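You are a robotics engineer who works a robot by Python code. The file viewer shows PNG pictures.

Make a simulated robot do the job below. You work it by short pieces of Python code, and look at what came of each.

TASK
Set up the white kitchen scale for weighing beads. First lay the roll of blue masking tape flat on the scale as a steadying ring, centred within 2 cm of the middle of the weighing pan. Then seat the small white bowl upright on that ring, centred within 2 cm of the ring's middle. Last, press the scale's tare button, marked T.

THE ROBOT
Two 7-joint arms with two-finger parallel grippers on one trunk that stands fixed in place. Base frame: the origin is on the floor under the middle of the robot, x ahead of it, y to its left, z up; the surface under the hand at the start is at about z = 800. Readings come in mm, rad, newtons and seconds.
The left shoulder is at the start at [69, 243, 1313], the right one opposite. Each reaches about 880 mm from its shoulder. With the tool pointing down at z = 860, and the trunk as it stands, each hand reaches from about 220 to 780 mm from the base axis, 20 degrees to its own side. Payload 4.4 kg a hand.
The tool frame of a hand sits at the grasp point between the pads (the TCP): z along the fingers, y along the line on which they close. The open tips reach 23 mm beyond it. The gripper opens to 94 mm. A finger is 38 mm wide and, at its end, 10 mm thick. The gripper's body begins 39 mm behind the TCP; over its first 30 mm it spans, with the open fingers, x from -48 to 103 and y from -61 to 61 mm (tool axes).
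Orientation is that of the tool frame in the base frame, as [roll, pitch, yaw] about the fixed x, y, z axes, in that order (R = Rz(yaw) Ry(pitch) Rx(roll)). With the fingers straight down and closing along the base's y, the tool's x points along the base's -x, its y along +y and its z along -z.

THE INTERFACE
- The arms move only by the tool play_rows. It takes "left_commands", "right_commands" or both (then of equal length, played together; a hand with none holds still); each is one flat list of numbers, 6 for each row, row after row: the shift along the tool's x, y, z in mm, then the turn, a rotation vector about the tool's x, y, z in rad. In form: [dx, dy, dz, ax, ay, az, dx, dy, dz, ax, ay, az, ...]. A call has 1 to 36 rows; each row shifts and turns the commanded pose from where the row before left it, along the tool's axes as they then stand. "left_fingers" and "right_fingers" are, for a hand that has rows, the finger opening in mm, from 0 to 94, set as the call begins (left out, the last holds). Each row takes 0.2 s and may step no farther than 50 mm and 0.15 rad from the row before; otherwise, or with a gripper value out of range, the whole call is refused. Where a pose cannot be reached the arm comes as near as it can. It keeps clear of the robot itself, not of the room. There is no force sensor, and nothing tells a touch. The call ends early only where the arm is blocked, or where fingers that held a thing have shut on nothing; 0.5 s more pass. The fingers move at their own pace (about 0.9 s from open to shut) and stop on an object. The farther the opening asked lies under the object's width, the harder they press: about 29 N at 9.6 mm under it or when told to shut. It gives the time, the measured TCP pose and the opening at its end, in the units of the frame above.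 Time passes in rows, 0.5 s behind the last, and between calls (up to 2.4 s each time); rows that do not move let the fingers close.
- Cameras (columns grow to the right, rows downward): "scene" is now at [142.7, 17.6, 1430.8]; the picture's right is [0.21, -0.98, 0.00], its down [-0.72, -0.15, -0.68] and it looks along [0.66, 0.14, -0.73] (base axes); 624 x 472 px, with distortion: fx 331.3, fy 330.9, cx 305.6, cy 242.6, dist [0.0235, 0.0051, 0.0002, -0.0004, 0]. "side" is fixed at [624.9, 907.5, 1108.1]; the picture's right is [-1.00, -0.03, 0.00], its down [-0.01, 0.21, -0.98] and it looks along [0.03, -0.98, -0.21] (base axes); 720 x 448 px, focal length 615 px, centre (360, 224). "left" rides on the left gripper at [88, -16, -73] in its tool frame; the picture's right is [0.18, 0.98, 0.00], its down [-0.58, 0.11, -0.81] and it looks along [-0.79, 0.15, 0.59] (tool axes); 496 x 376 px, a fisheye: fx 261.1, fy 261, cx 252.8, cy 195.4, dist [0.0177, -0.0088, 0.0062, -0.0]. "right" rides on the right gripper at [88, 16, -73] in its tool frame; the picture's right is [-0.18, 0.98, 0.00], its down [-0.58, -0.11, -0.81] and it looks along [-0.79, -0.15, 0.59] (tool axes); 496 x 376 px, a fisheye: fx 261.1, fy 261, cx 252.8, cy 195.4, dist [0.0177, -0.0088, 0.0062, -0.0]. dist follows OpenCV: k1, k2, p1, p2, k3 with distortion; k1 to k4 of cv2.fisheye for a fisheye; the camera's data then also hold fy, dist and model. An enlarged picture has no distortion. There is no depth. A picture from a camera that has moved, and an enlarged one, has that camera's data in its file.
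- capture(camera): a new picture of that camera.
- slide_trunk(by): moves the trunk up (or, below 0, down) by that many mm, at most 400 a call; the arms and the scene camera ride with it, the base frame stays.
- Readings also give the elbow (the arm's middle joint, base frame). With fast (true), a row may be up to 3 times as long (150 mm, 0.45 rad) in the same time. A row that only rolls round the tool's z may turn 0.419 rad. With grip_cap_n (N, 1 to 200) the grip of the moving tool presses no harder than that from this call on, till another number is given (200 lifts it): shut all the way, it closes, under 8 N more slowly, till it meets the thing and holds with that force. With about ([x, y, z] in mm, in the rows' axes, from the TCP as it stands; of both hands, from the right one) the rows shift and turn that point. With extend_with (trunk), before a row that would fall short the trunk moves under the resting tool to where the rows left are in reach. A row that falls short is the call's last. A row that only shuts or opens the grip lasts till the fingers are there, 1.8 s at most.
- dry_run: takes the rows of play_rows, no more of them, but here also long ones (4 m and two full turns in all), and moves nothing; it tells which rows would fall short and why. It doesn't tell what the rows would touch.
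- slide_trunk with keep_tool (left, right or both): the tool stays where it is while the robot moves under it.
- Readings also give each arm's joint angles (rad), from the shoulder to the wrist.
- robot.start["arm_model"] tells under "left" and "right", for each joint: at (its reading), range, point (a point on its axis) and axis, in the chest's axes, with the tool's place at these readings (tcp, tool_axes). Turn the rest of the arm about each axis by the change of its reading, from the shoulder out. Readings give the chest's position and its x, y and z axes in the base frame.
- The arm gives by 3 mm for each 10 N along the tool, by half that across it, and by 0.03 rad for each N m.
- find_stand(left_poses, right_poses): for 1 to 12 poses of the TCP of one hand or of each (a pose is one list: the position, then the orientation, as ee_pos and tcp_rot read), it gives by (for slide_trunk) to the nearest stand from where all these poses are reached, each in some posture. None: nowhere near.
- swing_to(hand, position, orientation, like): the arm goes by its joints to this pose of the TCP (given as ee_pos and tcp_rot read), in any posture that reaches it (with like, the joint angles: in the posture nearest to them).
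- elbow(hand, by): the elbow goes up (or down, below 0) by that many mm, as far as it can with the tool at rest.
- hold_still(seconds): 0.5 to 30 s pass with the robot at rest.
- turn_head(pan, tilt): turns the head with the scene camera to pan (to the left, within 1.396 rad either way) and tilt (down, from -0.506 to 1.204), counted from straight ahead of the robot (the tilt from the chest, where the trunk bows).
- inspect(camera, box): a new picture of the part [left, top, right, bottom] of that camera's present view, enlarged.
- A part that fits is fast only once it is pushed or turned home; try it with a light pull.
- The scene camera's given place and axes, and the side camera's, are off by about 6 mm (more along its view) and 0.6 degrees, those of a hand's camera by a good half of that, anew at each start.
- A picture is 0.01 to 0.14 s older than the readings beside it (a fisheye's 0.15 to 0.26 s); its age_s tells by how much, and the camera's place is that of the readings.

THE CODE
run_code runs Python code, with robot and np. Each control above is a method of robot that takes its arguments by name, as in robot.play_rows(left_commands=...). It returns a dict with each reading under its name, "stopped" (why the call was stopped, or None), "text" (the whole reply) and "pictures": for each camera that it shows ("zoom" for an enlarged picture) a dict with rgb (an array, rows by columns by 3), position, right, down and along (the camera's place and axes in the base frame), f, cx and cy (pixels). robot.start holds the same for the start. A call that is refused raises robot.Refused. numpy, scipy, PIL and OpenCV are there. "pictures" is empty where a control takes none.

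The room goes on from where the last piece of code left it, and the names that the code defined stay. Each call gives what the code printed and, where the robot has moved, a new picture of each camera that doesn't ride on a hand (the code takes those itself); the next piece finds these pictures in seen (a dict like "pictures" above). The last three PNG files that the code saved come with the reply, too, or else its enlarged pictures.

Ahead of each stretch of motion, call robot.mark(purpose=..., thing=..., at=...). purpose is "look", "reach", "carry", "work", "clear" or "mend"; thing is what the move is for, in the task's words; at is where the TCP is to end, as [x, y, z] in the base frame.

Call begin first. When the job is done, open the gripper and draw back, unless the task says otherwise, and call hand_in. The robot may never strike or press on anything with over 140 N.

Request:
begin()

```text
The code runs in /workdir/runs/start0.
time_s: 0.0
left_ee_pos: [549.1, 362.3, 1110.6]
left_tcp_rot: [-3.14, 0.0, 3.141]
left_opening: 94.0
left_joint angles: [0.787, 1.19, -0.679, 1.803, 1.389, -1.682, 0.684]
left_elbow: [261.7, 554.7, 1240.7]
right_ee_pos: [582.5, -66.2, 1016.5]
right_tcp_rot: [-3.141, -0.001, 3.141]
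right_opening: 94.0
right_joint angles: [0.749, 0.232, -0.497, 1.545, 0.614, -2.009, 0.775]
right_elbow: [340.1, -281.2, 1052.9]
trunk travel left (down, up): [-315.0, 73.0]
chest position: [33.9, 0.7, 1306.5]
chest axes: [[0.9999, -0.0002, -0.0136], [0.0002, 1.0, 0.0], [0.0136, 0.0, 0.9999]]
head pan, tilt: [0.213, 0.826]
at 0 s; pictures: scene, side
```

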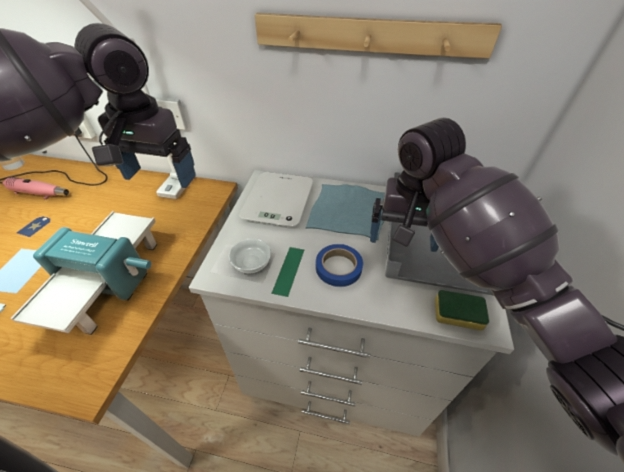

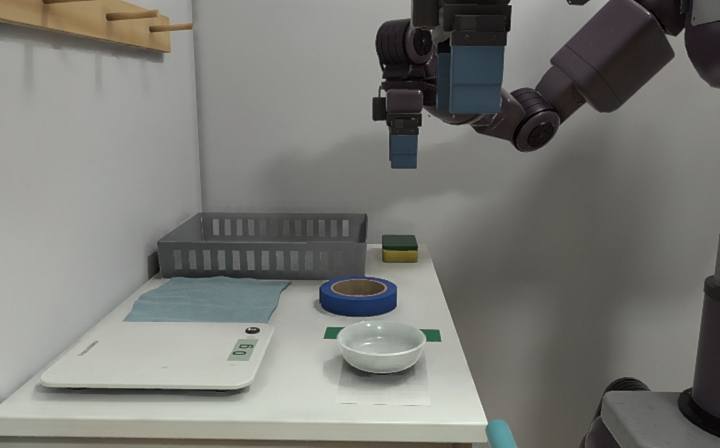

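```python
print(robot.start.keys())
for k,v in robot.start['pictures'].items():
    print(k,{a:b for a,b in v.items() if a!='rgb'})
print(robot.start['arm_model'])
from PIL import Image
def save(p,n):
    Image.fromarray(np.asarray(p['rgb']).astype(np.uint8)).save(n)
Z={}
for n,c,b in [('s_scale','scene',[230,155,330,240]),('s_bt','scene',[215,220,375,310]),('d_scale','side',[30,290,290,420])]:
    r=robot.inspect(camera=c,box=b); p=r['pictures']['zoom']; Z[n]=p; save(p,n+'.png'); print(n,p['rgb'].shape,{a:b for a,b in p.items() if a!='rgb'})
```

```text
dict_keys(['stopped', 'text', 'time_s', 'left_ee_pos', 'left_tcp_rot', 'left_opening', 'left_joint angles', 'left_elbow', 'right_ee_pos', 'right_tcp_rot', 'right_opening', 'right_joint angles', 'right_elbow', 'trunk travel left (down, up)', 'chest position', 'chest axes', 'head pan, tilt', 'pictures', 'arm_model'])
scene {'position': array([ 142.7,   17.6, 1430.8]), 'right': array([ 0.211 , -0.9775,  0.    ]), 'down': array([-0.7179, -0.155 , -0.6787]), 'along': array([ 0.6634,  0.1432, -0.7344]), 'f': 331.3, 'cx': 305.6, 'cy': 242.6, 'fy': 330.9, 'dist': array([ 0.0235,  0.0051,  0.0002, -0.0004,  0.    ]), 'model': 'radial', 'age_s': 0.031}
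right {'position': array([ 494. ,  -49.8, 1087. ]), 'right': array([ 1.836e-01,  9.830e-01, -3.000e-04]), 'down': array([ 0.5821, -0.1084,  0.8059]), 'along': array([ 0.7921, -0.1481, -0.5922]), 'f': 261.1, 'cx': 252.8, 'cy': 195.4, 'fy': 261.0, 'dist': array([ 0.0177, -0.0088,  0.0062, -0.    ]), 'model': 'fisheye', 'age_s': 0.186}
left {'position': array([ 461.3,  346.3, 1183.7]), 'right': array([-0.1845,  0.9829, -0.001 ]), 'down': array([0.5821, 0.1101, 0.8056]), 'along': array([ 0.7918,  0.148 , -0.5925]), 'f': 261.1, 'cx': 252.8, 'cy': 195.4, 'fy': 261.0, 'dist': array([ 0.0177, -0.0088,  0.0062, -0.    ]), 'model': 'fisheye', 'age_s': 0.204}
side {'position': array([ 624.9,  907.5, 1108.1]), 'right': array([-0.9996, -0.0284,  0.    ]), 'down': array([-0.006 ,  0.2112, -0.9774]), 'along': array([ 0.0277, -0.977 , -0.2113]), 'f': 615.4, 'cx': 360.0, 'cy': 224.0, 'age_s': 0.102}
{'left': {'at': [0.78627, 1.19119, -0.67963, 1.80345, 1.38981, -1.68232, 0.68365], 'range': [[-1.15192, 2.96706], [-0.40143, 2.56563], [-2.56563, 2.56563], [0.03491, 2.51327], [-2.86234, 2.86234], [-2.00713, 2.00713], [-3.00197, 3.00197]], 'point': [[20.0, 170.8, 0.0], [35.5, 242.9, 6.1], [85.4, 341.1, -15.7], [230.4, 556.3, -64.1], [335.7, 510.7, -56.1], [516.3, 363.1, -27.4], [517.1, 363.1, -82.4]], 'axis': [[0.0, -0.9553, -0.2955], [0.7065, -0.2092, 0.6761], [-0.4448, -0.8743, 0.1943], [-0.0159, -0.2093, -0.9777], [-0.7688, 0.6278, -0.1219], [-0.6317, -0.7751, -0.008], [-0.0134, 0.0006, 0.9999]], 'slides': [False, False, False, False, False, False, False], 'tcp': [518.5, 363.0, -189.4], 'tool_axes': [[-0.9999, 0.0002, -0.0134], [0.0002, 1.0, -0.0006], [0.0134, -0.0006, -0.9999]]}, 'right': {'at': [0.74805, 0.23248, -0.49759, 1.54409, 0.61488, -2.00975, 0.7758], 'range': [[-1.15192, 2.96706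], [-0.40143, 2.56563], [-2.56563, 2.56563], [0.03491, 2.51327], [-2.86234, 2.86234], [-2.00713, 2.00713], [-3.00197, 3.00197]], 'point': [[20.0, -170.8, 0.0], [34.9, -243.1, 5.6], [111.1, -260.1, -75.1], [308.7, -279.6, -249.1], [400.4, -214.8, -224.4], [550.9, -65.7, -122.5], [551.6, -65.8, -177.5]], 'axis': [[0.0, -0.9553, 0.2955], [-0.7331, -0.201, -0.6498], [0.6786, -0.1517, -0.7187], [0.3902, -0.7545, 0.5277], [0.6402, 0.6343, 0.4334], [0.7005, -0.7136, 0.0097], [0.0135, -0.0003, -0.9999]], 'slides': [False, False, False, False, False, False, False], 'tcp': [553.1, -65.8, -284.5], 'tool_axes': [[-0.9999, -0.0004, -0.0135], [-0.0004, 1.0, -0.0003], [0.0135, -0.0003, -0.9999]]}}
s_scale (471, 624, 3) {'position': array([ 142.7,   17.6, 1430.8]), 'right': array([ 0.211 , -0.9775,  0.    ]), 'down': array([-0.7179, -0.155 , -0.6787]), 'along': array([ 0.6634,  0.1432, -0.7344]), 'f': 1837.0, 'cx': 453.5, 'cy': 485.5, 'age_s': 0.031}
s_bt (471, 624, 3) {'position': array([ 142.7,   17.6, 1430.8]), 'right': array([ 0.211 , -0.9775,  0.    ]), 'down': array([-0.7179, -0.155 , -0.6787]), 'along': array([ 0.6634,  0.1432, -0.7344]), 'f': 1293.8, 'cx': 353.0, 'cy': 148.0, 'age_s': 0.031}
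d_scale (448, 720, 3) {'position': array([ 624.9,  907.5, 1108.1]), 'right': array([-0.9996, -0.0284,  0.    ]), 'down': array([-0.006 ,  0.2112, -0.9774]), 'along': array([ 0.0277, -0.977 , -0.2113]), 'f': 1704.3, 'cx': 913.8, 'cy': -138.8, 'age_s': 0.102}
at 0 s; pictures: s_scale.png, s_bt.png, d_scale.png
```

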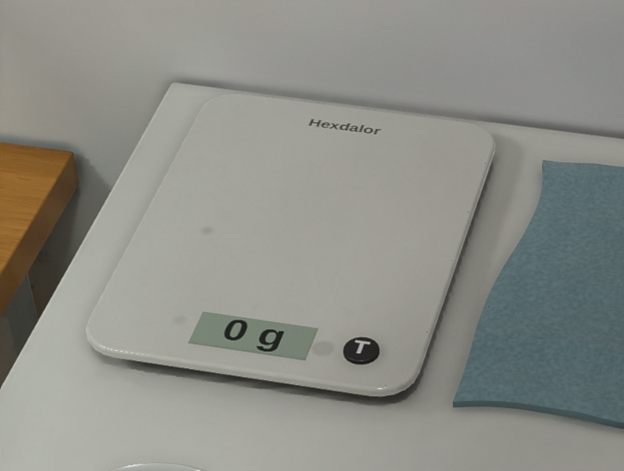

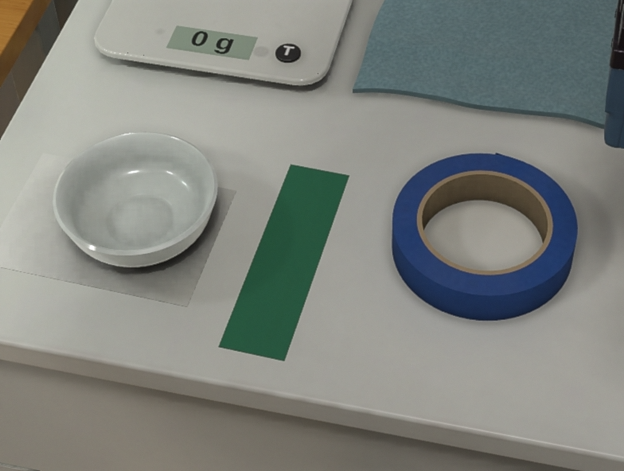

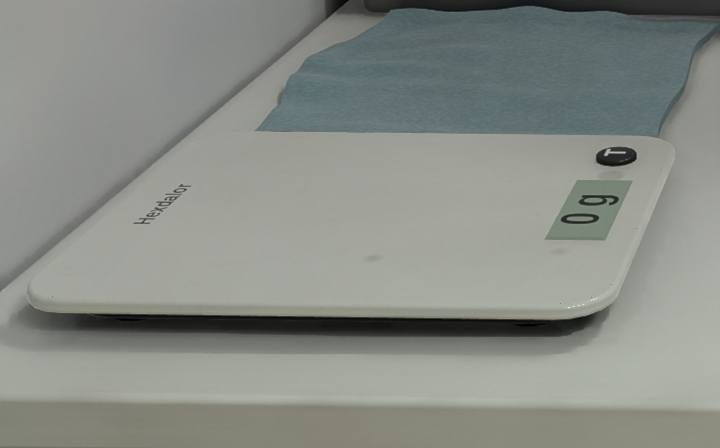

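```python
for n,c,b in [('d_bowl','side',[315,305,455,410]),('d_tape','side',[300,260,420,335])]:
    r=robot.inspect(camera=c,box=b); p=r['pictures']['zoom']; Z[n]=p; save(p,n+'.png'); print(n,p['rgb'].shape,{a:b for a,b in p.items() if a!='rgb'})
S=robot.start['pictures']
Image.fromarray(np.hstack([S['left']['rgb'],S['right']['rgb']]).astype(np.uint8)).save('hands.png')
```

```text
d_bowl (448, 720, 3) {'position': array([ 624.9,  907.5, 1108.1]), 'right': array([-0.9996, -0.0284,  0.    ]), 'down': array([-0.006 ,  0.2112, -0.9774]), 'along': array([ 0.0277, -0.977 , -0.2113]), 'f': 2625.9, 'cx': 253.3, 'cy': -345.6, 'age_s': 0.102}
d_tape (448, 720, 3) {'position': array([ 624.9,  907.5, 1108.1]), 'right': array([-0.9996, -0.0284,  0.    ]), 'down': array([-0.006 ,  0.2112, -0.9774]), 'along': array([ 0.0277, -0.977 , -0.2113]), 'f': 3676.2, 'cx': 360.0, 'cy': -215.0, 'age_s': 0.102}
at 0 s; pictures: d_bowl.png, d_tape.png, hands.png
```

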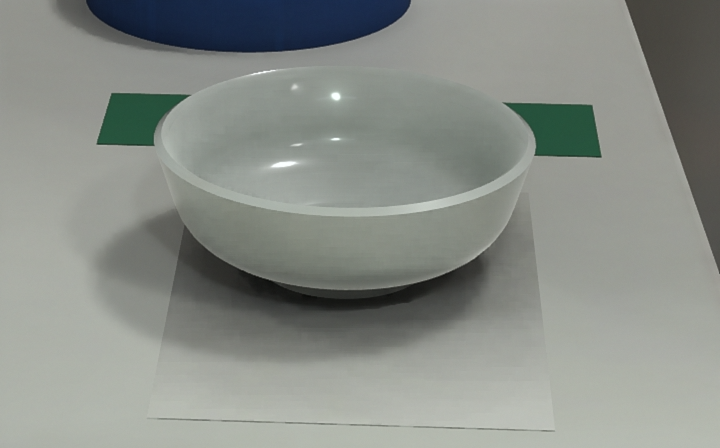

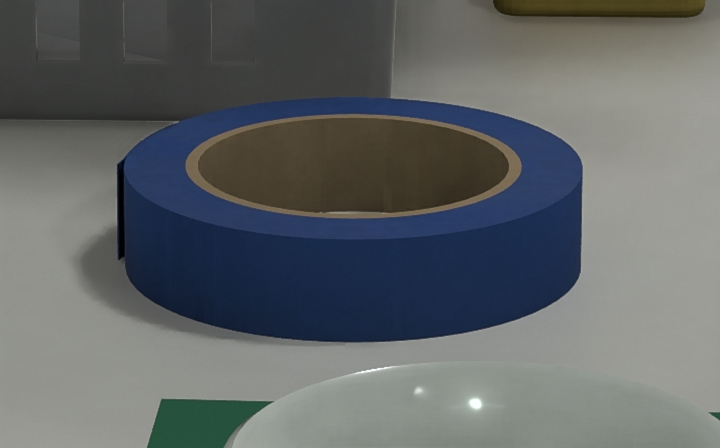

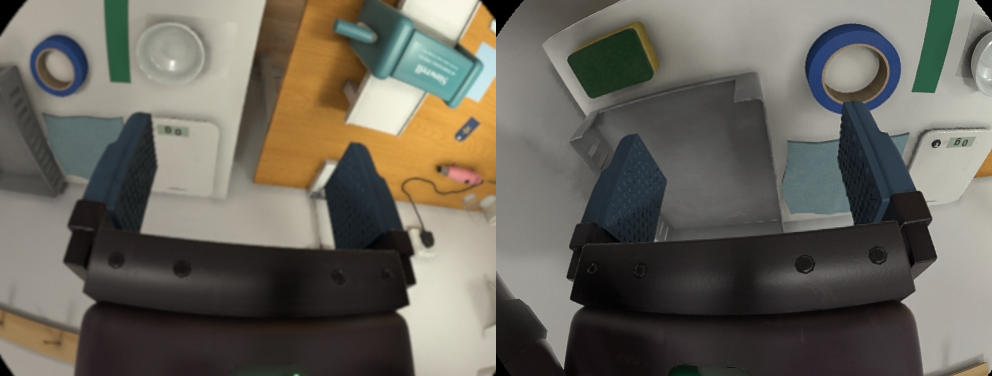

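```python
import cv2
from scipy.spatial.transform import Rotation as Rot
from scipy.optimize import least_squares
def ray(p,u,v):
    fx=p['f'];fy=p.get('fy',fx)
    K=np.array([[fx,0,p['cx']],[0,fy,p['cy']],[0,0,1]])
    pt=np.array([[[u,v]]],float)
    if p.get('model')=='fisheye': x,y=cv2.fisheye.undistortPoints(pt,K,np.array(p['dist'],float))[0,0]
    elif 'dist' in p: x,y=cv2.undistortPoints(pt,K,np.array(p['dist'],float))[0,0]
    else: x,y=(u-p['cx'])/fx,(v-p['cy'])/fy
    d=x*p['right']+y*p['down']+p['along']
    return np.array(p['position'],float),d/np.linalg.norm(d)
def proj(p,P):
    P=np.atleast_2d(P)-p['position']
    C=np.stack([P@p['right'],P@p['down'],P@p['along']],1)
    fx=p['f'];fy=p.get('fy',fx)
    K=np.array([[fx,0,p['cx']],[0,fy,p['cy']],[0,0,1]])
    if p.get('model')=='fisheye': return cv2.fisheye.projectPoints(C[:,None,:],np.zeros(3),np.zeros(3),K,np.array(p['dist'],float))[0][:,0]
    d=np.array(p['dist'],float) if 'dist' in p else np.zeros(5)
    return cv2.projectPoints(C,np.zeros(3),np.zeros(3),K,d)[0][:,0]
def onz(p,u,v,z):
    o,d=ray(p,u,v); return o+d*(z-o[2])/d[2]
def tri(*obs):
    A=np.zeros((3,3));b=np.zeros(3);R=[ray(*o) for o in obs]
    for o,d in R:
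        M=np.eye(3)-np.outer(d,d);A+=M;b+=M@o
    X=np.linalg.solve(A,b)
    return X.round(1),[round(float(np.linalg.norm(np.cross(X-o,d))),1) for o,d in R]
np.set_printoptions(suppress=True,precision=3,linewidth=150)
print('T',tri((Z['s_scale'],362,348),(Z['d_scale'],616,154)))
for a,b in [((201,312),(545,239)),((319,328),(577,180)),((307,360),(632,181)),((188,343),(607,240))]:
    print('disp',tri((Z['s_scale'],*a),(Z['d_scale'],*b)))
print('spot',tri((Z['s_scale'],207,231),(Z['d_scale'],373,258)))
for a,b in [((292,164),(97,144)),((350,176),(112,93)),((285,360),(593,105)),((219,346),(601,157))]:
    print('green',tri((Z['s_bt'],*a),(Z['d_bowl'],*b)))
print('film',tri((Z['s_bt'],187,306),(Z['d_bowl'],528,193)))
for n,c,b in [('l_a','left',[90,0,250,120]),('r_a','right',[290,5,450,125]),('r_b','right',[385,110,496,220])]:
    r=robot.inspect(camera=c,box=b); p=r['pictures']['zoom']; Z[n]=p; save(p,n+'.png'); print(n,p['rgb'].shape,{a:b for a,b in p.items() if a!='rgb'})
```

```text
T (array([776.2, 199.5, 820.1]), [1.5, 1.5])
disp (array([787.1, 284.9, 818.3]), [1.9, 1.9])
disp (array([788.1, 224.5, 818. ]), [1.6, 1.6])
disp (array([764.5, 224.2, 817.8]), [1.5, 1.5])
disp (array([763.1, 284.1, 818.4]), [1.3, 1.3])
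spot (array([850. , 301.7, 817. ]), [2.2, 2.2])
green (array([691.3, 176.7, 800.1]), [1.0, 1.0])
green (array([689.7, 137.1, 800.1]), [1.5, 1.5])
green (array([541.4, 143.5, 801.2]), [0.5, 0.5])
green (array([542.9, 183.3, 801. ]), [0.6, 0.6])
film (array([566.2, 209.9, 801. ]), [0.6, 0.6])
l_a (496, 496, 3) {'position': array([ 461.3,  346.3, 1183.7]), 'right': array([-0.184,  0.983, -0.001]), 'down': array([0.582, 0.11 , 0.806]), 'along': array([ 0.792,  0.148, -0.593]), 'f': 547.8, 'cx': 501.7, 'cy': 630.4, 'age_s': 0.204}
r_a (496, 496, 3) {'position': array([ 494. ,  -49.8, 1087. ]), 'right': array([ 0.184,  0.983, -0.   ]), 'down': array([ 0.582, -0.108,  0.806]), 'along': array([ 0.792, -0.148, -0.592]), 'f': 468.2, 'cx': -68.8, 'cy': 585.6, 'age_s': 0.186}
r_b (496, 496, 3) {'position': array([ 494. ,  -49.8, 1087. ]), 'right': array([ 0.184,  0.983, -0.   ]), 'down': array([ 0.582, -0.108,  0.806]), 'along': array([ 0.792, -0.148, -0.592]), 'f': 595.3, 'cx': -329.9, 'cy': 353.2, 'age_s': 0.186}
at 0 s; pictures: l_a.png, r_a.png, r_b.png
```

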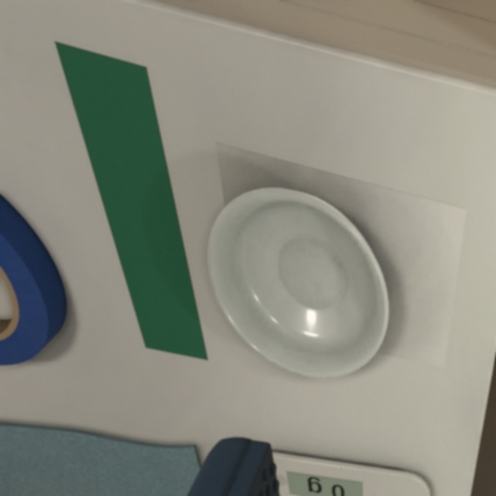

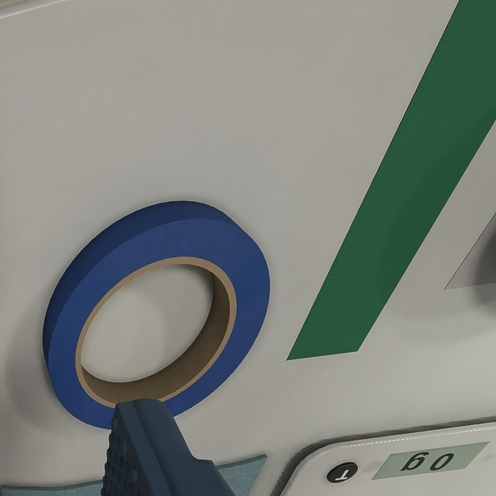

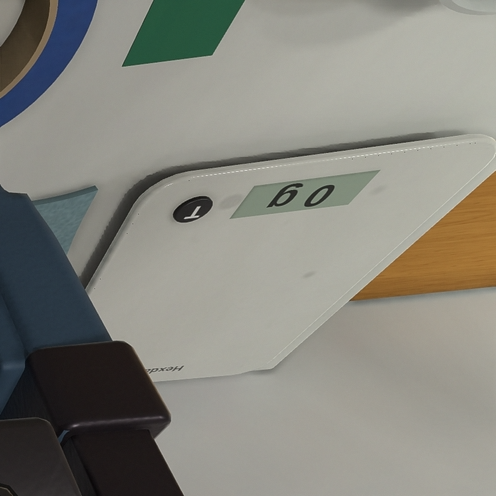

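```python
def fitcircle(obs,x0):
    def res(q):
        return [np.linalg.norm(onz(p,u,v,q[2])[:2]-q[:2])-q[3] for p,pts in obs for u,v in pts]
    r=least_squares(res,x0); return r.x.round(1),np.round(r.fun,1)
print('core outer',fitcircle([(Z['s_bt'],[(417,221),(553,226),(483,170),(487,275)]),(Z['d_tape'],[(186,165),(521,167),(353,114),(353,218)])],[650,50,825,40]))
print('core inner',fitcircle([(Z['s_bt'],[(422,221),(548,226),(483,174),(487,271)]),(Z['d_tape'],[(198,165),(509,167),(353,118),(353,213)])],[650,50,825,40]))
print('tape outer',fitcircle([(Z['s_bt'],[(392,222),(578,228),(483,153),(487,296)]),(Z['d_tape'],[(124,168),(583,170),(353,97),(353,239)])],[650,50,825,55]))
print('bowl',fitcircle([(Z['s_bt'],[(54,200),(218,185),(142,132),(130,256)]),(Z['d_bowl'],[(154,140),(536,145),(345,66),(345,217)])],[620,240,835,50]))
print('bowl l',fitcircle([(Z['s_bt'],[(54,200),(218,185),(142,132),(130,256)]),(Z['l_a'],[(208,255),(272,187),(389,310),(322,377)])],[620,240,835,50]))
print('core r',fitcircle([(Z['d_tape'],[(186,165),(521,167),(353,114),(353,218)]),(Z['r_a'],[(75,367),(184,257),(237,303),(115,407)])],[650,50,825,40]))
print('scale edges scene')
for uv in [(207,100),(88,322),(106,351),(390,391),(416,370),(494,150),(473,121),(230,94)]: print(onz(Z['s_scale'],*uv,818))
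print('side')
for uv in [(30,285),(180,142),(205,131),(650,136),(675,150),(617,287),(570,306),(65,305)]: print(onz(Z['d_scale'],*uv,818))
print('T',onz(Z['r_b'],194,210,820),onz(Z['r_a'],343,473,820))
print('green r',onz(Z['r_a'],287,360,800.5),onz(Z['r_a'],358,351,800.5))
print('green l',[onz(Z['l_a'],*uv,800.5) for uv in [(146,347),(207,359),(55,41),(147,67)]])
print('film l',[onz(Z['l_a'],*uv,800.5) for uv in [(216,142),(466,209),(445,367)]])
print('tape bottom',onz(Z['d_tape'],353,342,800.5),onz(Z['s_bt'],484,320,800.5))
print('bowl foot',onz(Z['d_bowl'],345,299,800.5),onz(Z['d_bowl'],275,283,800.5),onz(Z['d_bowl'],415,285,800.5))
```

```text
core outer (array([649.1,  44.5, 826.1,  41.1]), array([ 0.8, -0.7, -1.7,  1.8,  1.9, -1.8,  0.3, -0.6]))
core inner (array([649. ,  44.4, 826.1,  37.9]), array([ 1. , -0.6, -1.8,  1.8,  2.2, -1.7, -0. , -1. ]))
tape outer (array([649. ,  44.5, 826.1,  56.1]), array([ 1. , -0.6, -2. ,  1.7,  2.2, -1.7,  0.3, -0.8]))
bowl (array([618.1, 254.2, 836.3,  50.1]), array([-0.1, -1.3, -1.5,  0.5,  1.4, -0.8,  1.2,  0.6]))
bowl l (array([623.2, 256.6, 829.9,  50.6]), array([ 0.2, -1.4, -1.3,  0.6,  1.1, -0.7, -0.3,  1.8]))
core r (array([647. ,  47.8, 827.1,  41.2]), array([ 3.7, -4.1,  0.3, -0.8,  1.6,  3.8,  0.1, -4.6]))
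scale edges scene
[956.085 335.292 818.   ]
[765.793 337.173 818.   ]
[747.75 321.41 818.  ]
[749.85  179.641 818.   ]
[766.576 170.772 818.   ]
[944.947 168.136 818.   ]
[968.395 184.744 818.   ]
[964.324 324.295 818.   ]
side
[972.609 326.621 818.   ]
[981.04  182.924 818.   ]
[975.588 169.026 818.   ]
[767.597 169.422 818.   ]
[753.234 186.158 818.   ]
[752.456 322.011 818.   ]
[766.581 337.642 818.   ]
[951.219 342.104 818.   ]
T [770.28  202.515 820.   ] [770.274 202.353 820.   ]
green r [684.214 140.415 800.5  ] [686.036 180.915 800.5  ]
green l [array([693.227, 138.413, 800.5  ]), array([694.317, 177.986, 800.5  ]), array([544.312, 143.473, 800.5  ]), array([545.631, 183.981, 800.5  ])]
film l [array([569.234, 210.95 , 800.5  ]), array([573.855, 346.063, 800.5  ]), array([668.985, 343.689, 800.5  ])]
tape bottom [649.459  98.728 800.5  ] [593.148  35.654 800.5  ]
bowl foot [618.983 276.153 800.5  ] [637.337 267.343 800.5  ] [600.558 267.478 800.5  ]
at 0 s; pictures: none, as the robot has not moved
```

```python
def Rtool(yaw,lean=0,lean_dir=0):
    # yaw deg about the vertical from default (x->-X,y->+Y); fingers lean by 'lean' deg toward azimuth lean_dir
    R0=np.diag([-1.,1,-1])
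    R=Rot.from_euler('z',yaw,degrees=True).as_matrix()@R0
    a=np.radians(lean_dir); ax=np.array([np.sin(a),-np.cos(a),0])
    return Rot.from_rotvec(ax*np.radians(lean)).as_matrix()@R
def pose(P,R): return list(map(float,P))+list(map(float,Rot.from_matrix(R).as_euler('xyz')))
print(Rtool(0,20,0))
tests={'tape near +90':([823,254,846],Rtool(90)),'tape near -90':([823,254,846],Rtool(-90)),
'tape left 15':([870,301,846],Rtool(0,15)),'tape left 25':([870,301,846],Rtool(0,25)),'tape left flip 35':([870,301,846],Rtool(180,35)),'tape left flip 50':([870,301,846],Rtool(180,50)),
'bowl -90':([820,254,865],Rtool(-90,22)),'bowl +90':([820,254,865],Rtool(90,22)),
'T':([774,200,842],Rtool(-90,0)),'T20':([768,200,842],Rtool(-90,20)),'T20b':([768,200,842],Rtool(90,20))}
for k,(P,R) in tests.items():
    try:
        r=robot.find_stand(left_poses=[pose(P,R)]); print(k,'|',r['text'])
    except Exception as e: print(k,'ERR',e)
for n,c,b in [('s_lg','scene',[70,80,220,200]),('d_g','side',[340,0,560,180]),('s_rg','scene',[350,150,510,300])]:
    r=robot.inspect(camera=c,box=b); p=r['pictures']['zoom']; Z[n]=p; save(p,n+'.png')
```

```text
[[-0.94   0.     0.342]
 [ 0.     1.     0.   ]
 [-0.342  0.    -0.94 ]]
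tape near +90 | by: -300.0
tape near -90 | by: -300.0
tape left 15 | by: -300.0
tape left 25 | by: -300.0
tape left flip 35 | by: -300.0
tape left flip 50 | by: -200.0
bowl -90 | by: -200.0
bowl +90 | by: -200.0
T | by: -300.0
T20 | by: -200.0
T20b | by: -200.0
at 0 s; pictures: scene, side, s_lg.png, d_g.png, s_rg.png
```

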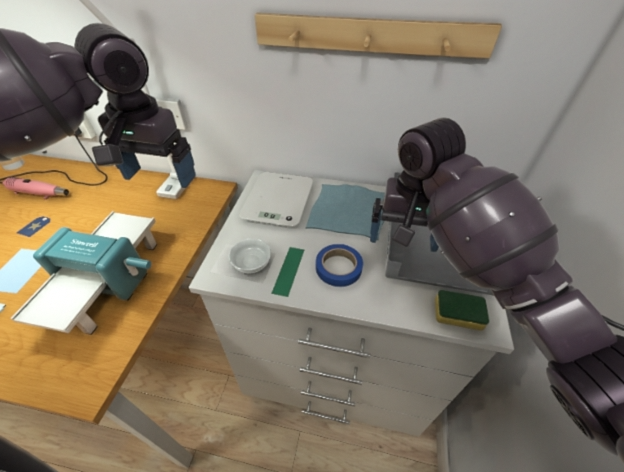

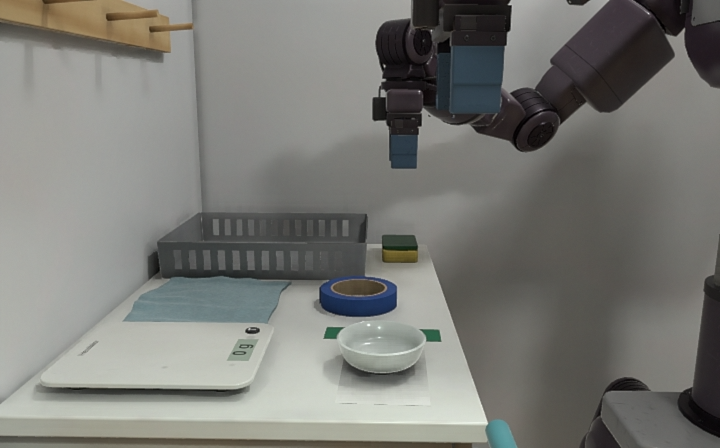

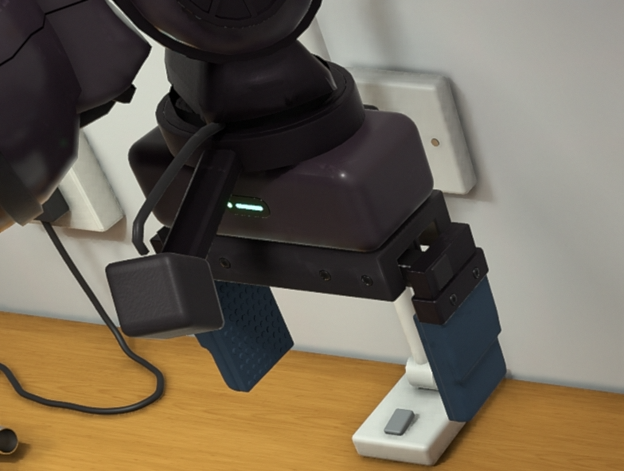

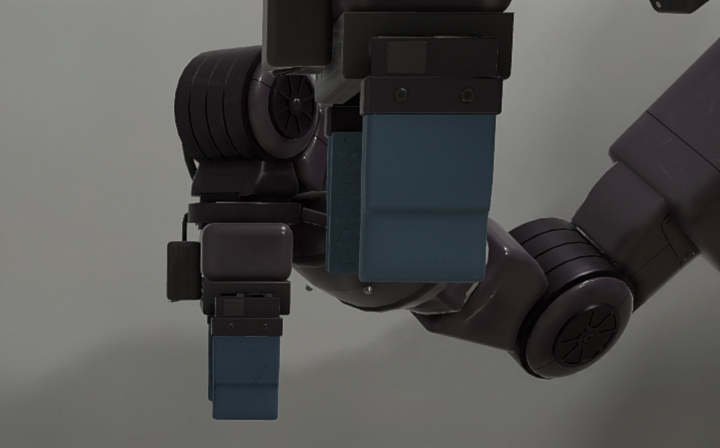

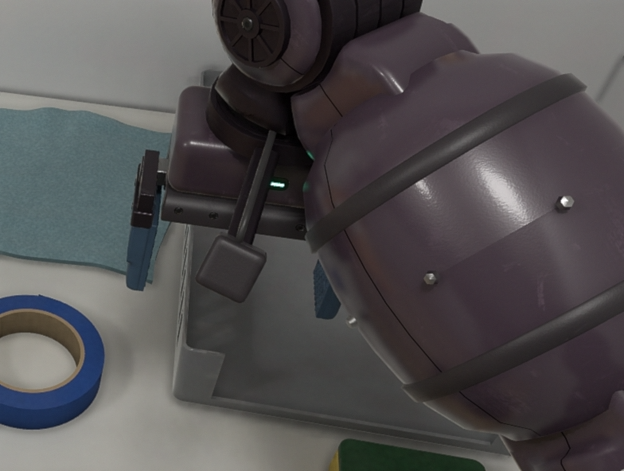

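```python
import time
def fs(P,R,hand='left'):
    r=robot.find_stand(**{hand+'_poses':[pose(P,R)]}); return r.get('by',r['text'])
t=time.time()
for z in (846,900):
    print(z,[(x,fs([x,254,z],Rtool(-90))) for x in (740,760,780,800,820,840,860,880,900,940)])
print(time.time()-t)
AM=robot.start['arm_model']
def fk(hand,q):
    m=AM[hand];T=np.eye(4);pts=[]
    for i in range(7):
        a=np.array(m['axis'][i]);a=a/np.linalg.norm(a);p=np.array(m['point'][i])
        pts.append(T[:3,:3]@p+T[:3,3])
        Ri=Rot.from_rotvec(a*(q[i]-m['at'][i])).as_matrix();Ti=np.eye(4);Ti[:3,:3]=Ri;Ti[:3,3]=p-Ri@p
        T=T@Ti
    return T[:3,:3]@np.array(m['tcp'])+T[:3,3],T[:3,:3]@np.array(m['tool_axes']).T,np.array(pts)
for q4 in (0.035,0.2,0.3,0.5,1.0):
    q=list(AM['left']['at']);q[3]=q4;P,R,pts=fk('left',q);print(q4,np.linalg.norm(pts[5]-pts[1]))
state=dict(robot.start)
def cur(hand):
    return np.array(state[hand+'_ee_pos'],float),Rot.from_euler('xyz',state[hand+'_tcp_rot']).as_matrix()
def rows_from(P0,R0,poses):
    out=[]
    for P,R in poses:
        P=np.array(P,float)
        out+=list(R0.T@(P-P0))+list(Rot.from_matrix(R0.T@R).as_rotvec());P0,R0=P,R
    return [float(x) for x in out]
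for yaw in (-90,90,45,0):
    print(yaw,robot.dry_run(left_commands=rows_from(*cur('left'),[([610,70,900],Rtool(yaw)),([610,70,828],Rtool(yaw)),([610,70,900],Rtool(yaw)),([823,254,860],Rtool(yaw))]))['text'])
```

```text
846 [(740, -200.0), (760, -200.0), (780, -300.0), (800, -300.0), (820, -300.0), (840, -300.0), (860, -300.0), (880, -300.0), (900, -300.0), (940, None)]
900 [(740, -200.0), (760, -200.0), (780, -300.0), (800, -300.0), (820, -300.0), (840, -300.0), (860, -300.0), (880, -300.0), (900, -300.0), (940, None)]
2.41874623298645
0.035 720.893638897326
0.2 722.629089937242
0.3 721.2916612540164
0.5 713.224708475442
1.0 662.284386427881
-90 left hand would fall short: row 4 (row 4: the arm is stretched; short by 116.0 mm and 0.0 rad; the last pose is in reach with the trunk moved by -200.0 mm; with extend_with the robot looks for a place from which the rows are in reach)
90 left hand would fall short: row 4 (row 4: the arm is stretched; short by 116.0 mm and 0.0 rad; the last pose is in reach with the trunk moved by -200.0 mm; with extend_with the robot looks for a place from which the rows are in reach)
45 left hand would fall short: row 4 (row 4: the arm is stretched; short by 115.0 mm and 0.0 rad; the last pose is in reach with the trunk moved by -200.0 mm; with extend_with the robot looks for a place from which the rows are in reach)
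0 left hand would fall short: row 4 (row 4: the arm is stretched; short by 115.0 mm and 0.0 rad; the last pose is in reach with the trunk moved by -200.0 mm; with extend_with the robot looks for a place from which the rows are in reach)
at 0 s; pictures: scene, side
```

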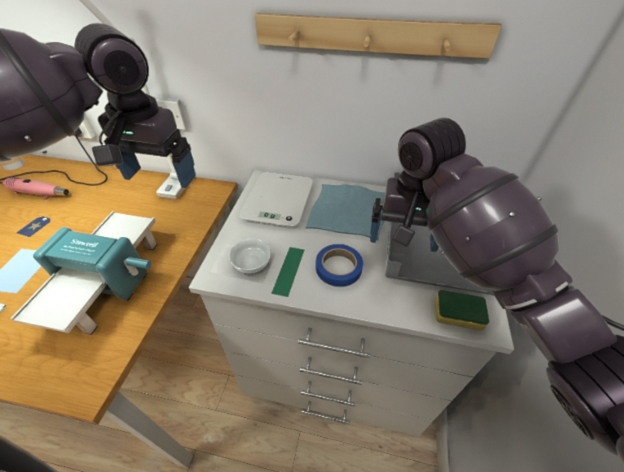

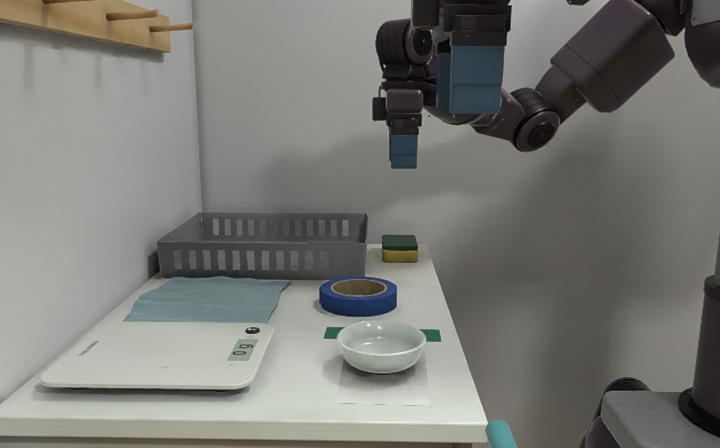

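```python
sc=S['scene'];sd=S['side']
print('right wall foot',[onz(sc,*uv,0) for uv in [(437,425),(438,465),(447,440)]])
print('corner',tri((sc,540,167),(sd,201,190)),tri((sc,600,62),(sd,195,50)))
for uv in [(540,167),(600,62)]:
    o,d=ray(sc,*uv); print([ (o+d*(x-o[0])/d[0]).round() for x in (980,1000,1020)])
o,d=ray(sd,198,120); print([ (o+d*(x-o[0])/d[0]).round() for x in (980,1000,1020)])
print('cabinet',[onz(sc,*uv,800).round() for uv in [(190,287),(513,349),(254,171)]],[onz(sd,*uv,800).round() for uv in [(427,245),(487,425)]])
print('basket',tri((sc,388,258),(sd,366,243)),onz(sd,366,278,800),onz(sd,162,277,800),onz(sc,386,277,800))
print('handle',tri((sc,143,265),(sd,497,428)))
print('pegs',tri((sc,295,35),(sd,101,2)),tri((sc,367,38),(sd,156,14)),tri((sc,446,42),(sd,191,26)))
for n,c,b in [('s_r','scene',[380,250,624,472]),('s_l','scene',[0,120,260,400]),('d_r','side',[420,0,720,448])]:
    r=robot.inspect(camera=c,box=b); p=r['pictures']['zoom']; Z[n]=p; save(p,n+'.png')
print(robot.start['text'])
```

```text
right wall foot [array([ 602.735, -403.145,    0.   ]), array([ 470.942, -398.541,    0.   ]), array([ 558.958, -436.473,    0.   ])]
corner (array([1021.5, -440.1,  897.8]), [6.7, 6.7]) (array([1001.5, -412. , 1180.8]), [11.6, 11.6])
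[array([ 980., -417.,  930.]), array([1000., -427.,  918.]), array([1020., -437.,  906.])]
[array([ 980., -405., 1175.]), array([1000., -415., 1169.]), array([1020., -425., 1163.])]
[array([ 980., -316., 1052.]), array([1000., -384., 1049.]), array([1020., -453., 1046.])]
cabinet [array([520., 371., 800.]), array([ 519., -322.,  800.]), array([986., 370., 800.])] [array([ 522., -318.,  800.]), array([520., 377., 800.])]
basket (array([643.2, -60.7, 867.8]), [0.8, 0.8]) [642.975 -86.86  800.   ] [988.598 -82.746 800.   ] [644.324 -68.439 800.   ]
handle (array([527.5, 470.6, 850.3]), [3.4, 3.4])
pegs (array([ 927.8,  209.6, 1205.5]), [2.7, 2.7]) (array([ 921.2,   57. , 1210.7]), [2.7, 2.7]) (array([ 920.6,  -97.1, 1211.2]), [3.3, 3.3])
time_s: 0.0
left_ee_pos: [549.1, 362.3, 1110.6]
left_tcp_rot: [-3.14, 0.0, 3.141]
left_opening: 94.0
left_joint angles: [0.787, 1.19, -0.679, 1.803, 1.389, -1.682, 0.684]
left_elbow: [261.7, 554.7, 1240.7]
right_ee_pos: [582.5, -66.2, 1016.5]
right_tcp_rot: [-3.141, -0.001, 3.141]
right_opening: 94.0
right_joint angles: [0.749, 0.232, -0.497, 1.545, 0.614, -2.009, 0.775]
right_elbow: [340.1, -281.2, 1052.9]
trunk travel left (down, up): [-315.0, 73.0]
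chest position: [33.9, 0.7, 1306.5]
chest axes: [[0.9999, -0.0002, -0.0136], [0.0002, 1.0, 0.0], [0.0136, 0.0, 0.9999]]
head pan, tilt: [0.213, 0.826]
at 0 s; pictures: s_r.png, s_l.png, d_r.png
```

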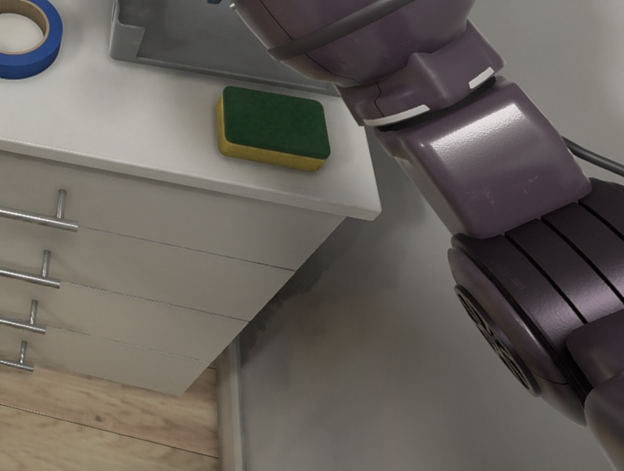

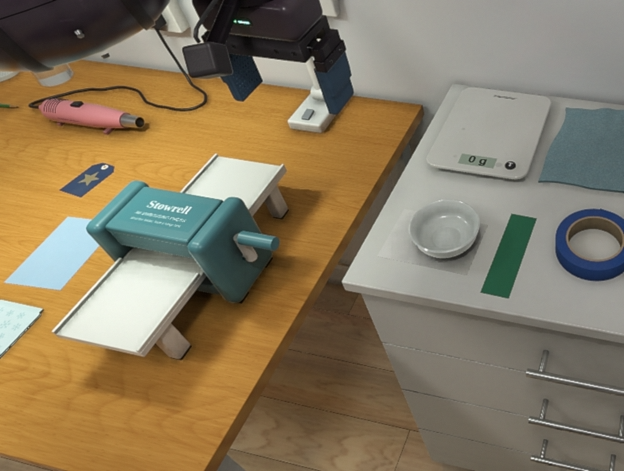

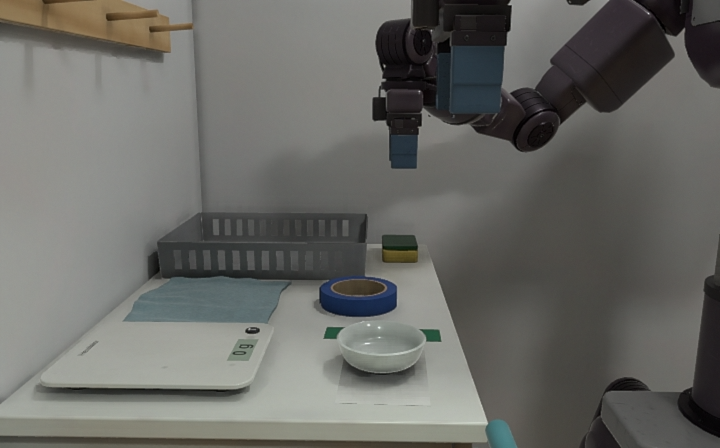

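```python
import re
def need(P,R):
    t=robot.dry_run(left_commands=rows_from(*cur('left'),[(P,R)]))['text']
    m=re.search(r'trunk moved by (-?[\d.]+)',t)
    if m: return float(m.group(1))
    return 0. if 'fall short' not in t else None
t=time.time()
for z in (600,720,846,1000):
    out=[];last='x'
    for x in range(500,1050,10):
        b=need([x,243,z],Rtool(0))
        if b!=last: out.append((x,b));last=b
        if b is None and x>850: break
    print(z,out,round(time.time()-t))
```

```text
600 [(500, 0.0), (540, -100.0), (620, -150.0), (700, -200.0), (780, -250.0), (850, -300.0), (960, None)] 29
720 [(500, 0.0), (660, -100.0), (710, -150.0), (770, -200.0), (840, -250.0), (900, -300.0), (940, -250.0), (950, -300.0), (990, None)] 54
846 [(500, 0.0), (730, -100.0), (760, -150.0), (820, -200.0), (870, -250.0), (920, -300.0), (950, -250.0), (970, -300.0), (1000, None)] 76
1000 [(500, 0.0), (790, -150.0), (840, -200.0), (880, -250.0), (910, -300.0), (930, -250.0), (960, -300.0), (990, None)] 92
at 0 s; pictures: scene, side
```

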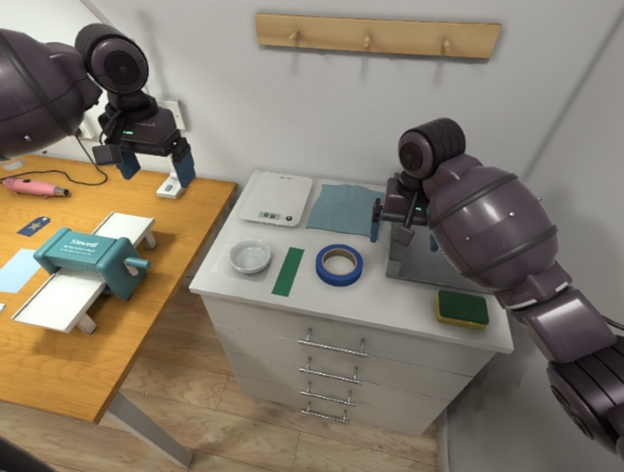

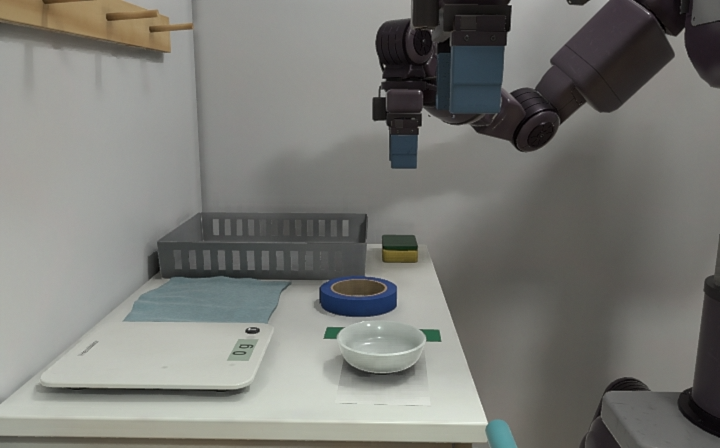

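```python
def chest(): return np.array(state['chest position'],float),np.array(state['chest axes'],float).T
def fkb(hand,q,ch=None):
    c,C=ch or chest();P,R,pts=fk(hand,q);return c+C@P,C@R,pts@C.T+c
def ik(hand,P,R,q0,ch=None,ey=None,w=3.):
    lo,hi=np.array(AM[hand]['range']).T
    def res(q):
        p,r,pts=fkb(hand,q,ch)
        o=list(p-P)+list(300*Rot.from_matrix(R.T@r).as_rotvec())+list(w*(q-q0))
        if ey is not None:o.append(.3*(pts[3,1]-ey))
        return o
    s=least_squares(res,np.clip(q0,lo+1e-3,hi-1e-3),bounds=(lo,hi));return s.x,np.linalg.norm(s.fun[:6])
def ch_est(by):
    f=max(0,(-by-85))*0.9; a=0.0136+f/380
    return np.array([34+f,0.7,1306.5+by]),Rot.from_euler('y',a).as_matrix()
qr=np.array(state['right_joint angles']);ql=np.array(state['left_joint angles'])
print(fkb('right',qr)[2][3],fkb('left',ql)[2][3])
PR=np.array([735,-150,1045.]);RR=Rtool(0,50,0)
qR,e=ik('right',PR,RR,qr,ey=-265);print(qR,e,fkb('right',qR)[2][[3,5]])
for s in np.linspace(0,1,5):
    p,r,pts=fkb('right',qr+(qR-qr)*s);print(s,p,pts[3])
q=qR
for by in range(-25,-226,-25):
    q,e=ik('right',PR,RR,q,ch_est(by));print(by,q,round(e,1),fkb('right',q,ch_est(by))[2][3])
q=ql
for s in np.linspace(0,1,6):
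    q,e=ik('left',np.array([549,362,1110])*(1-s)+s*np.array([604,45,1100]),Rtool(-90*s),q)
print(q,fkb('left',q)[2][3])
for by in range(-50,-201,-50):
    q,e=ik('left',np.array([604,45,1100+by]),Rtool(-90),q,ch_est(by));print(by,q,round(e,1),fkb('left',q,ch_est(by))[2][3])
for P,R in [([604,45,828],Rtool(-90)),([720,150,900],Rtool(-90)),([825,254,846],Rtool(-90)),([700,254,900],Rtool(-90,10)),([572,254,840],Rtool(-90,20))]:
    q,e=ik('left',np.array(P),R,q,ch_est(-200));print(P,q,round(e,1),fkb('left',q,ch_est(-200))[2][3])
print(robot.dry_run(right_commands=rows_from(*cur('right'),[(PR,RR)])))
```

```text
[ 339.379 -278.72  1053.456] [ 263.877  556.697 1239.123]
[ 0.641  0.149 -0.186  1.48  -0.007 -1.213  0.378] 0.04591409990525341 [[ 308.747 -265.432 1023.476]
 [ 610.906 -149.946 1149.185]]
0.0 [ 583.419  -64.778 1015.362] [ 339.379 -278.72  1053.456]
0.25 [ 627.255  -72.457 1016.268] [ 332.188 -275.34  1045.737]
0.5 [ 669.203  -90.29  1022.483] [ 324.688 -272.01  1038.162]
0.75 [ 705.921 -116.956 1032.595] [ 316.875 -268.713 1030.739]
1.0 [ 734.993 -149.978 1045.018] [ 308.747 -265.432 1023.476]
-25 [ 0.667  0.155 -0.176  1.512  0.005 -1.27   0.37 ] 0.0 [ 317.014 -265.857 1005.479]
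-50 [ 0.697  0.161 -0.165  1.538  0.018 -1.324  0.364] 0.0 [ 325.915 -265.912  988.584]
-75 [ 0.73   0.167 -0.154  1.56   0.03  -1.377  0.358] 0.0 [ 335.354 -265.668  972.716]
-100 [ 0.773  0.178 -0.138  1.634  0.036 -1.459  0.354] 0.0 [ 352.069 -266.635  949.562]
-125 [ 0.829  0.193 -0.12   1.738  0.039 -1.561  0.351] 0.0 [ 375.381 -267.525  922.983]
-150 [ 0.894  0.207 -0.1    1.832  0.042 -1.663  0.348] 0.0 [ 401.098 -267.154  898.768]
-175 [ 0.969  0.221 -0.08   1.918  0.046 -1.765  0.345] 0.0 [ 429.179 -265.526  877.002]
-200 [ 1.052  0.236 -0.06   1.995  0.05  -1.869  0.343] 0.0 [ 459.538 -262.627  857.879]
-225 [ 1.146  0.251 -0.04   2.063  0.054 -1.974  0.34 ] 0.0 [ 492.007 -258.441  841.677]
[ 1.209  0.553 -1.018  1.512  1.291 -1.704 -0.458] [ 424.599  339.68  1224.744]
-50 [ 1.209  0.553 -1.018  1.513  1.291 -1.704 -0.458] 0.0 [ 424.649  339.695 1174.731]
-100 [ 1.224  0.574 -1.004  1.571  1.288 -1.72  -0.422] 0.0 [ 435.858  345.536 1119.501]
-150 [ 1.275  0.633 -0.959  1.75   1.277 -1.774 -0.304] 0.0 [ 473.053  360.521 1051.193]
-200 [ 1.329  0.676 -0.915  1.911  1.271 -1.832 -0.191] 0.0 [510.359 369.359 981.849]
[604, 45, 828] [ 1.242  0.657 -0.996  1.861  1.153 -1.726 -0.239] 0.0 [494.681 371.786 949.227]
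[720, 150, 900] [ 1.344  0.817 -0.871  1.598  1.289 -1.743 -0.606] 0.0 [ 500.109  413.617 1011.409]
[825, 254, 846] [ 1.377  0.778 -0.904  1.074  1.25  -1.582 -1.057] 0.1 [ 509.161  397.676 1014.192]
[700, 254, 900] [ 1.179  1.083 -0.789  1.811  1.222 -1.588 -0.679] 0.0 [ 434.451  504.31  1022.729]
[572, 254, 840] [ 0.862  1.23  -0.777  2.279  0.911 -1.441 -0.392] 0.0 [ 350.81   558.7   1000.181]
{'stopped': None, 'text': 'every row is in reach', 'every row is in reach': '', 'pictures': {}}
at 0 s; pictures: scene, side
```

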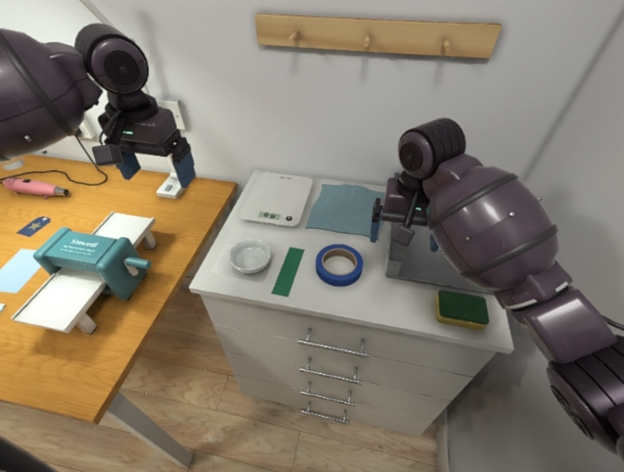

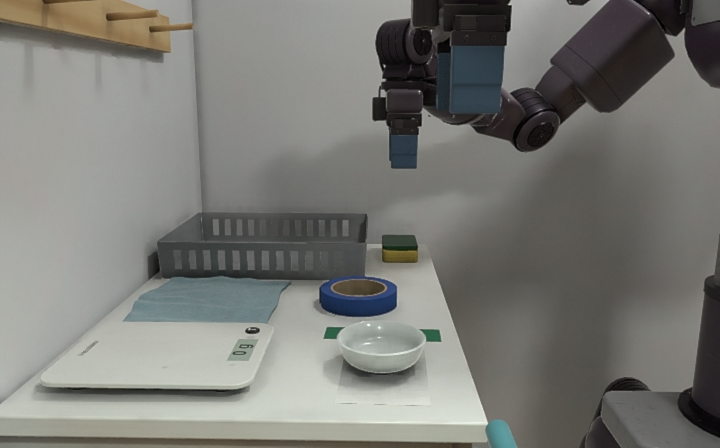

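```python
for PR,lean in [([830,-160,1070],45),([850,-160,1090],50),([800,-160,1060],35),([840,-160,1110],55)]:
    PR=np.array(PR,float);RR=Rtool(0,lean,0)
    qR,e=ik('right',PR,RR,qr,ey=-262);print(PR,lean,qR,round(e,1),fkb('right',qR)[2][3],fkb('right',qR)[2][5])
    q=qR
    for by in range(-25,-226,-25):
        q,e=ik('right',PR,RR,q,ch_est(by))
        if by<=-200:print('   ',by,q,round(e,1),fkb('right',q,ch_est(by))[2][3])
```

```text
[ 830. -160. 1070.] 45 [ 0.953  0.22  -0.22   1.005  0.171 -1.109  0.373] 0.1 [ 390.767 -262.504 1117.335] [ 715.414 -159.941 1184.599]
    -200 [ 1.259  0.372 -0.102  1.607  0.234 -1.751  0.399] 0.0 [ 510.48  -287.396  935.19 ]
    -225 [ 1.334  0.394 -0.081  1.684  0.243 -1.846  0.405] 0.0 [ 537.239 -287.196  915.32 ]
[ 850. -160. 1090.] 50 [ 0.998  0.234 -0.246  0.949  0.166 -1.01   0.399] 0.1 [ 400.02  -262.5   1132.919] [ 725.854 -159.94  1194.181]
    -200 [ 1.296  0.4   -0.127  1.56   0.233 -1.651  0.412] 0.0 [ 517.386 -292.346  950.35 ]
    -225 [ 1.369  0.424 -0.106  1.637  0.242 -1.746  0.416] 0.0 [ 543.636 -292.83   930.391]
[ 800. -160. 1060.] 35 [ 0.931  0.211 -0.193  1.068  0.214 -1.319  0.34 ] 0.0 [ 386.022 -262.497 1109.931] [ 707.059 -159.943 1192.743]
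    -200 [ 1.26   0.35  -0.073  1.636  0.277 -1.951  0.396] 0.0 [ 510.425 -280.132  933.248]
    -225 [ 1.348  0.473 -0.151  1.711  0.427 -2.007  0.523] 0.0 [ 539.553 -311.11   929.012]
[ 840. -160. 1110.] 55 [ 0.94   0.214 -0.187  1.079  0.082 -1.013  0.39 ] 0.1 [ 388.12  -262.515 1113.163] [ 707.264 -159.94  1202.972]
    -200 [ 1.281  0.358 -0.074  1.63   0.154 -1.639  0.369] 0.0 [ 514.378 -280.639  940.904]
    -225 [ 1.359  0.38  -0.055  1.702  0.162 -1.734  0.369] 0.0 [ 541.768 -279.982  922.513]
at 0 s; pictures: none, as the robot has not moved
```

```python
def upd(r):
    state.update({k:v for k,v in r.items() if k!='pictures'});print(r['text']);return r
PR=np.array([835,-150,1100.]);RR=Rtool(0,52,0)
qR,e=ik('right',PR,RR,qr,ey=-258)
print(qR,[fkb('right',qr+(qR-qr)*s)[0].round() for s in (.25,.5,.75)])
robot.mark(purpose='clear',thing='idle right hand, out of the way of the roll of blue masking tape',at=PR.tolist())
pz=pose(PR,RR)
r=upd(robot.swing_to(hand='right',position=pz[:3],orientation=pz[3:],like=[float(x) for x in qR]))
```

```text
[ 0.946  0.206 -0.207  1.067  0.097 -1.054  0.402] [array([ 657.,  -75., 1027.]), array([ 726.,  -96., 1047.]), array([ 786., -122., 1072.])]
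time_s: 2.2
left_ee_pos: [549.1, 362.2, 1110.6]
left_tcp_rot: [-3.14, 0.0, 3.141]
left_opening: 94.0
left_joint angles: [0.787, 1.19, -0.679, 1.803, 1.389, -1.682, 0.684]
left_elbow: [261.7, 554.7, 1240.7]
right_ee_pos: [836.4, -150.6, 1099.1]
right_tcp_rot: [3.139, 0.904, -3.138]
right_opening: 94.0
right_joint angles: [0.948, 0.199, -0.195, 1.061, 0.096, -1.054, 0.389]
right_elbow: [390.9, -257.7, 1115.1]
trunk travel left (down, up): [-315.0, 73.0]
chest position: [34.0, 0.6, 1306.4]
chest axes: [[0.9999, 0.0, -0.0137], [0.0, 1.0, 0.0], [0.0137, 0.0, 0.9999]]
head pan, tilt: [0.213, 0.826]
at 2 s; pictures: scene, side
```

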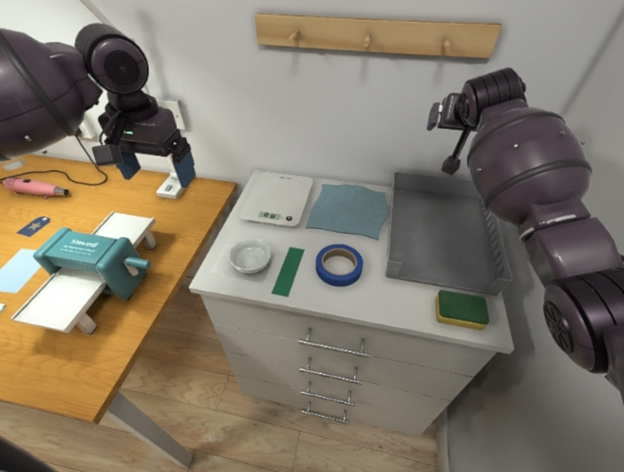

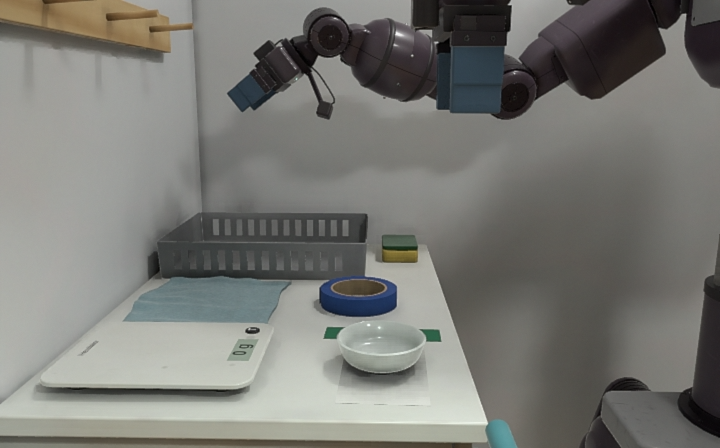

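```python
robot.mark(purpose='reach',thing='roll of blue masking tape',at=[549,362,910])
r=upd(robot.slide_trunk(by=-135,keep_tool='right'))
ok=r['stopped'] is None and state['right_elbow'][1]>-300 and state['right_elbow'][2]>975 and state['left_ee_pos'][2]>965
print('ok',ok)
if ok: r=upd(robot.slide_trunk(by=-65,keep_tool='right'))
```

```text
time_s: 5.0
left_ee_pos: [548.1, 362.2, 976.4]
left_tcp_rot: [3.141, 0.005, 3.141]
left_opening: 94.0
left_joint angles: [0.757, 1.333, -0.41, 2.044, 1.415, -1.698, 0.78]
left_elbow: [283.2, 581.2, 1098.5]
right_ee_pos: [834.9, -150.3, 1102.1]
right_tcp_rot: [3.141, 0.906, -3.139]
right_opening: 94.0
right_joint angles: [1.215, 0.314, -0.105, 1.496, 0.131, -1.497, 0.374]
right_elbow: [464.1, -271.5, 981.3]
trunk travel left (down, up): [-180.0, 208.0]
chest position: [101.1, 0.1, 1173.3]
chest axes: [[0.9621, 0.0, -0.2726], [0.0, 1.0, 0.0], [0.2726, 0.0, 0.9621]]
head pan, tilt: [0.213, 0.826]
ok True
time_s: 6.8
left_ee_pos: [550.0, 361.5, 912.0]
left_tcp_rot: [3.141, 0.005, 3.141]
left_opening: 94.0
left_joint angles: [0.717, 1.522, -0.22, 2.204, 1.492, -1.599, 0.848]
left_elbow: [297.2, 600.6, 1066.6]
right_ee_pos: [835.0, -150.0, 1102.5]
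right_tcp_rot: [3.138, 0.913, 3.141]
right_opening: 94.0
right_joint angles: [1.463, 0.386, -0.051, 1.696, 0.143, -1.735, 0.367]
right_elbow: [526.9, -267.8, 928.7]
trunk travel left (down, up): [-115.0, 273.0]
chest position: [152.4, 0.8, 1108.0]
chest axes: [[0.8805, 0.0, -0.4741], [0.0, 1.0, 0.0], [0.4741, 0.0, 0.8805]]
head pan, tilt: [0.213, 0.826]
at 7 s; pictures: scene, side
```

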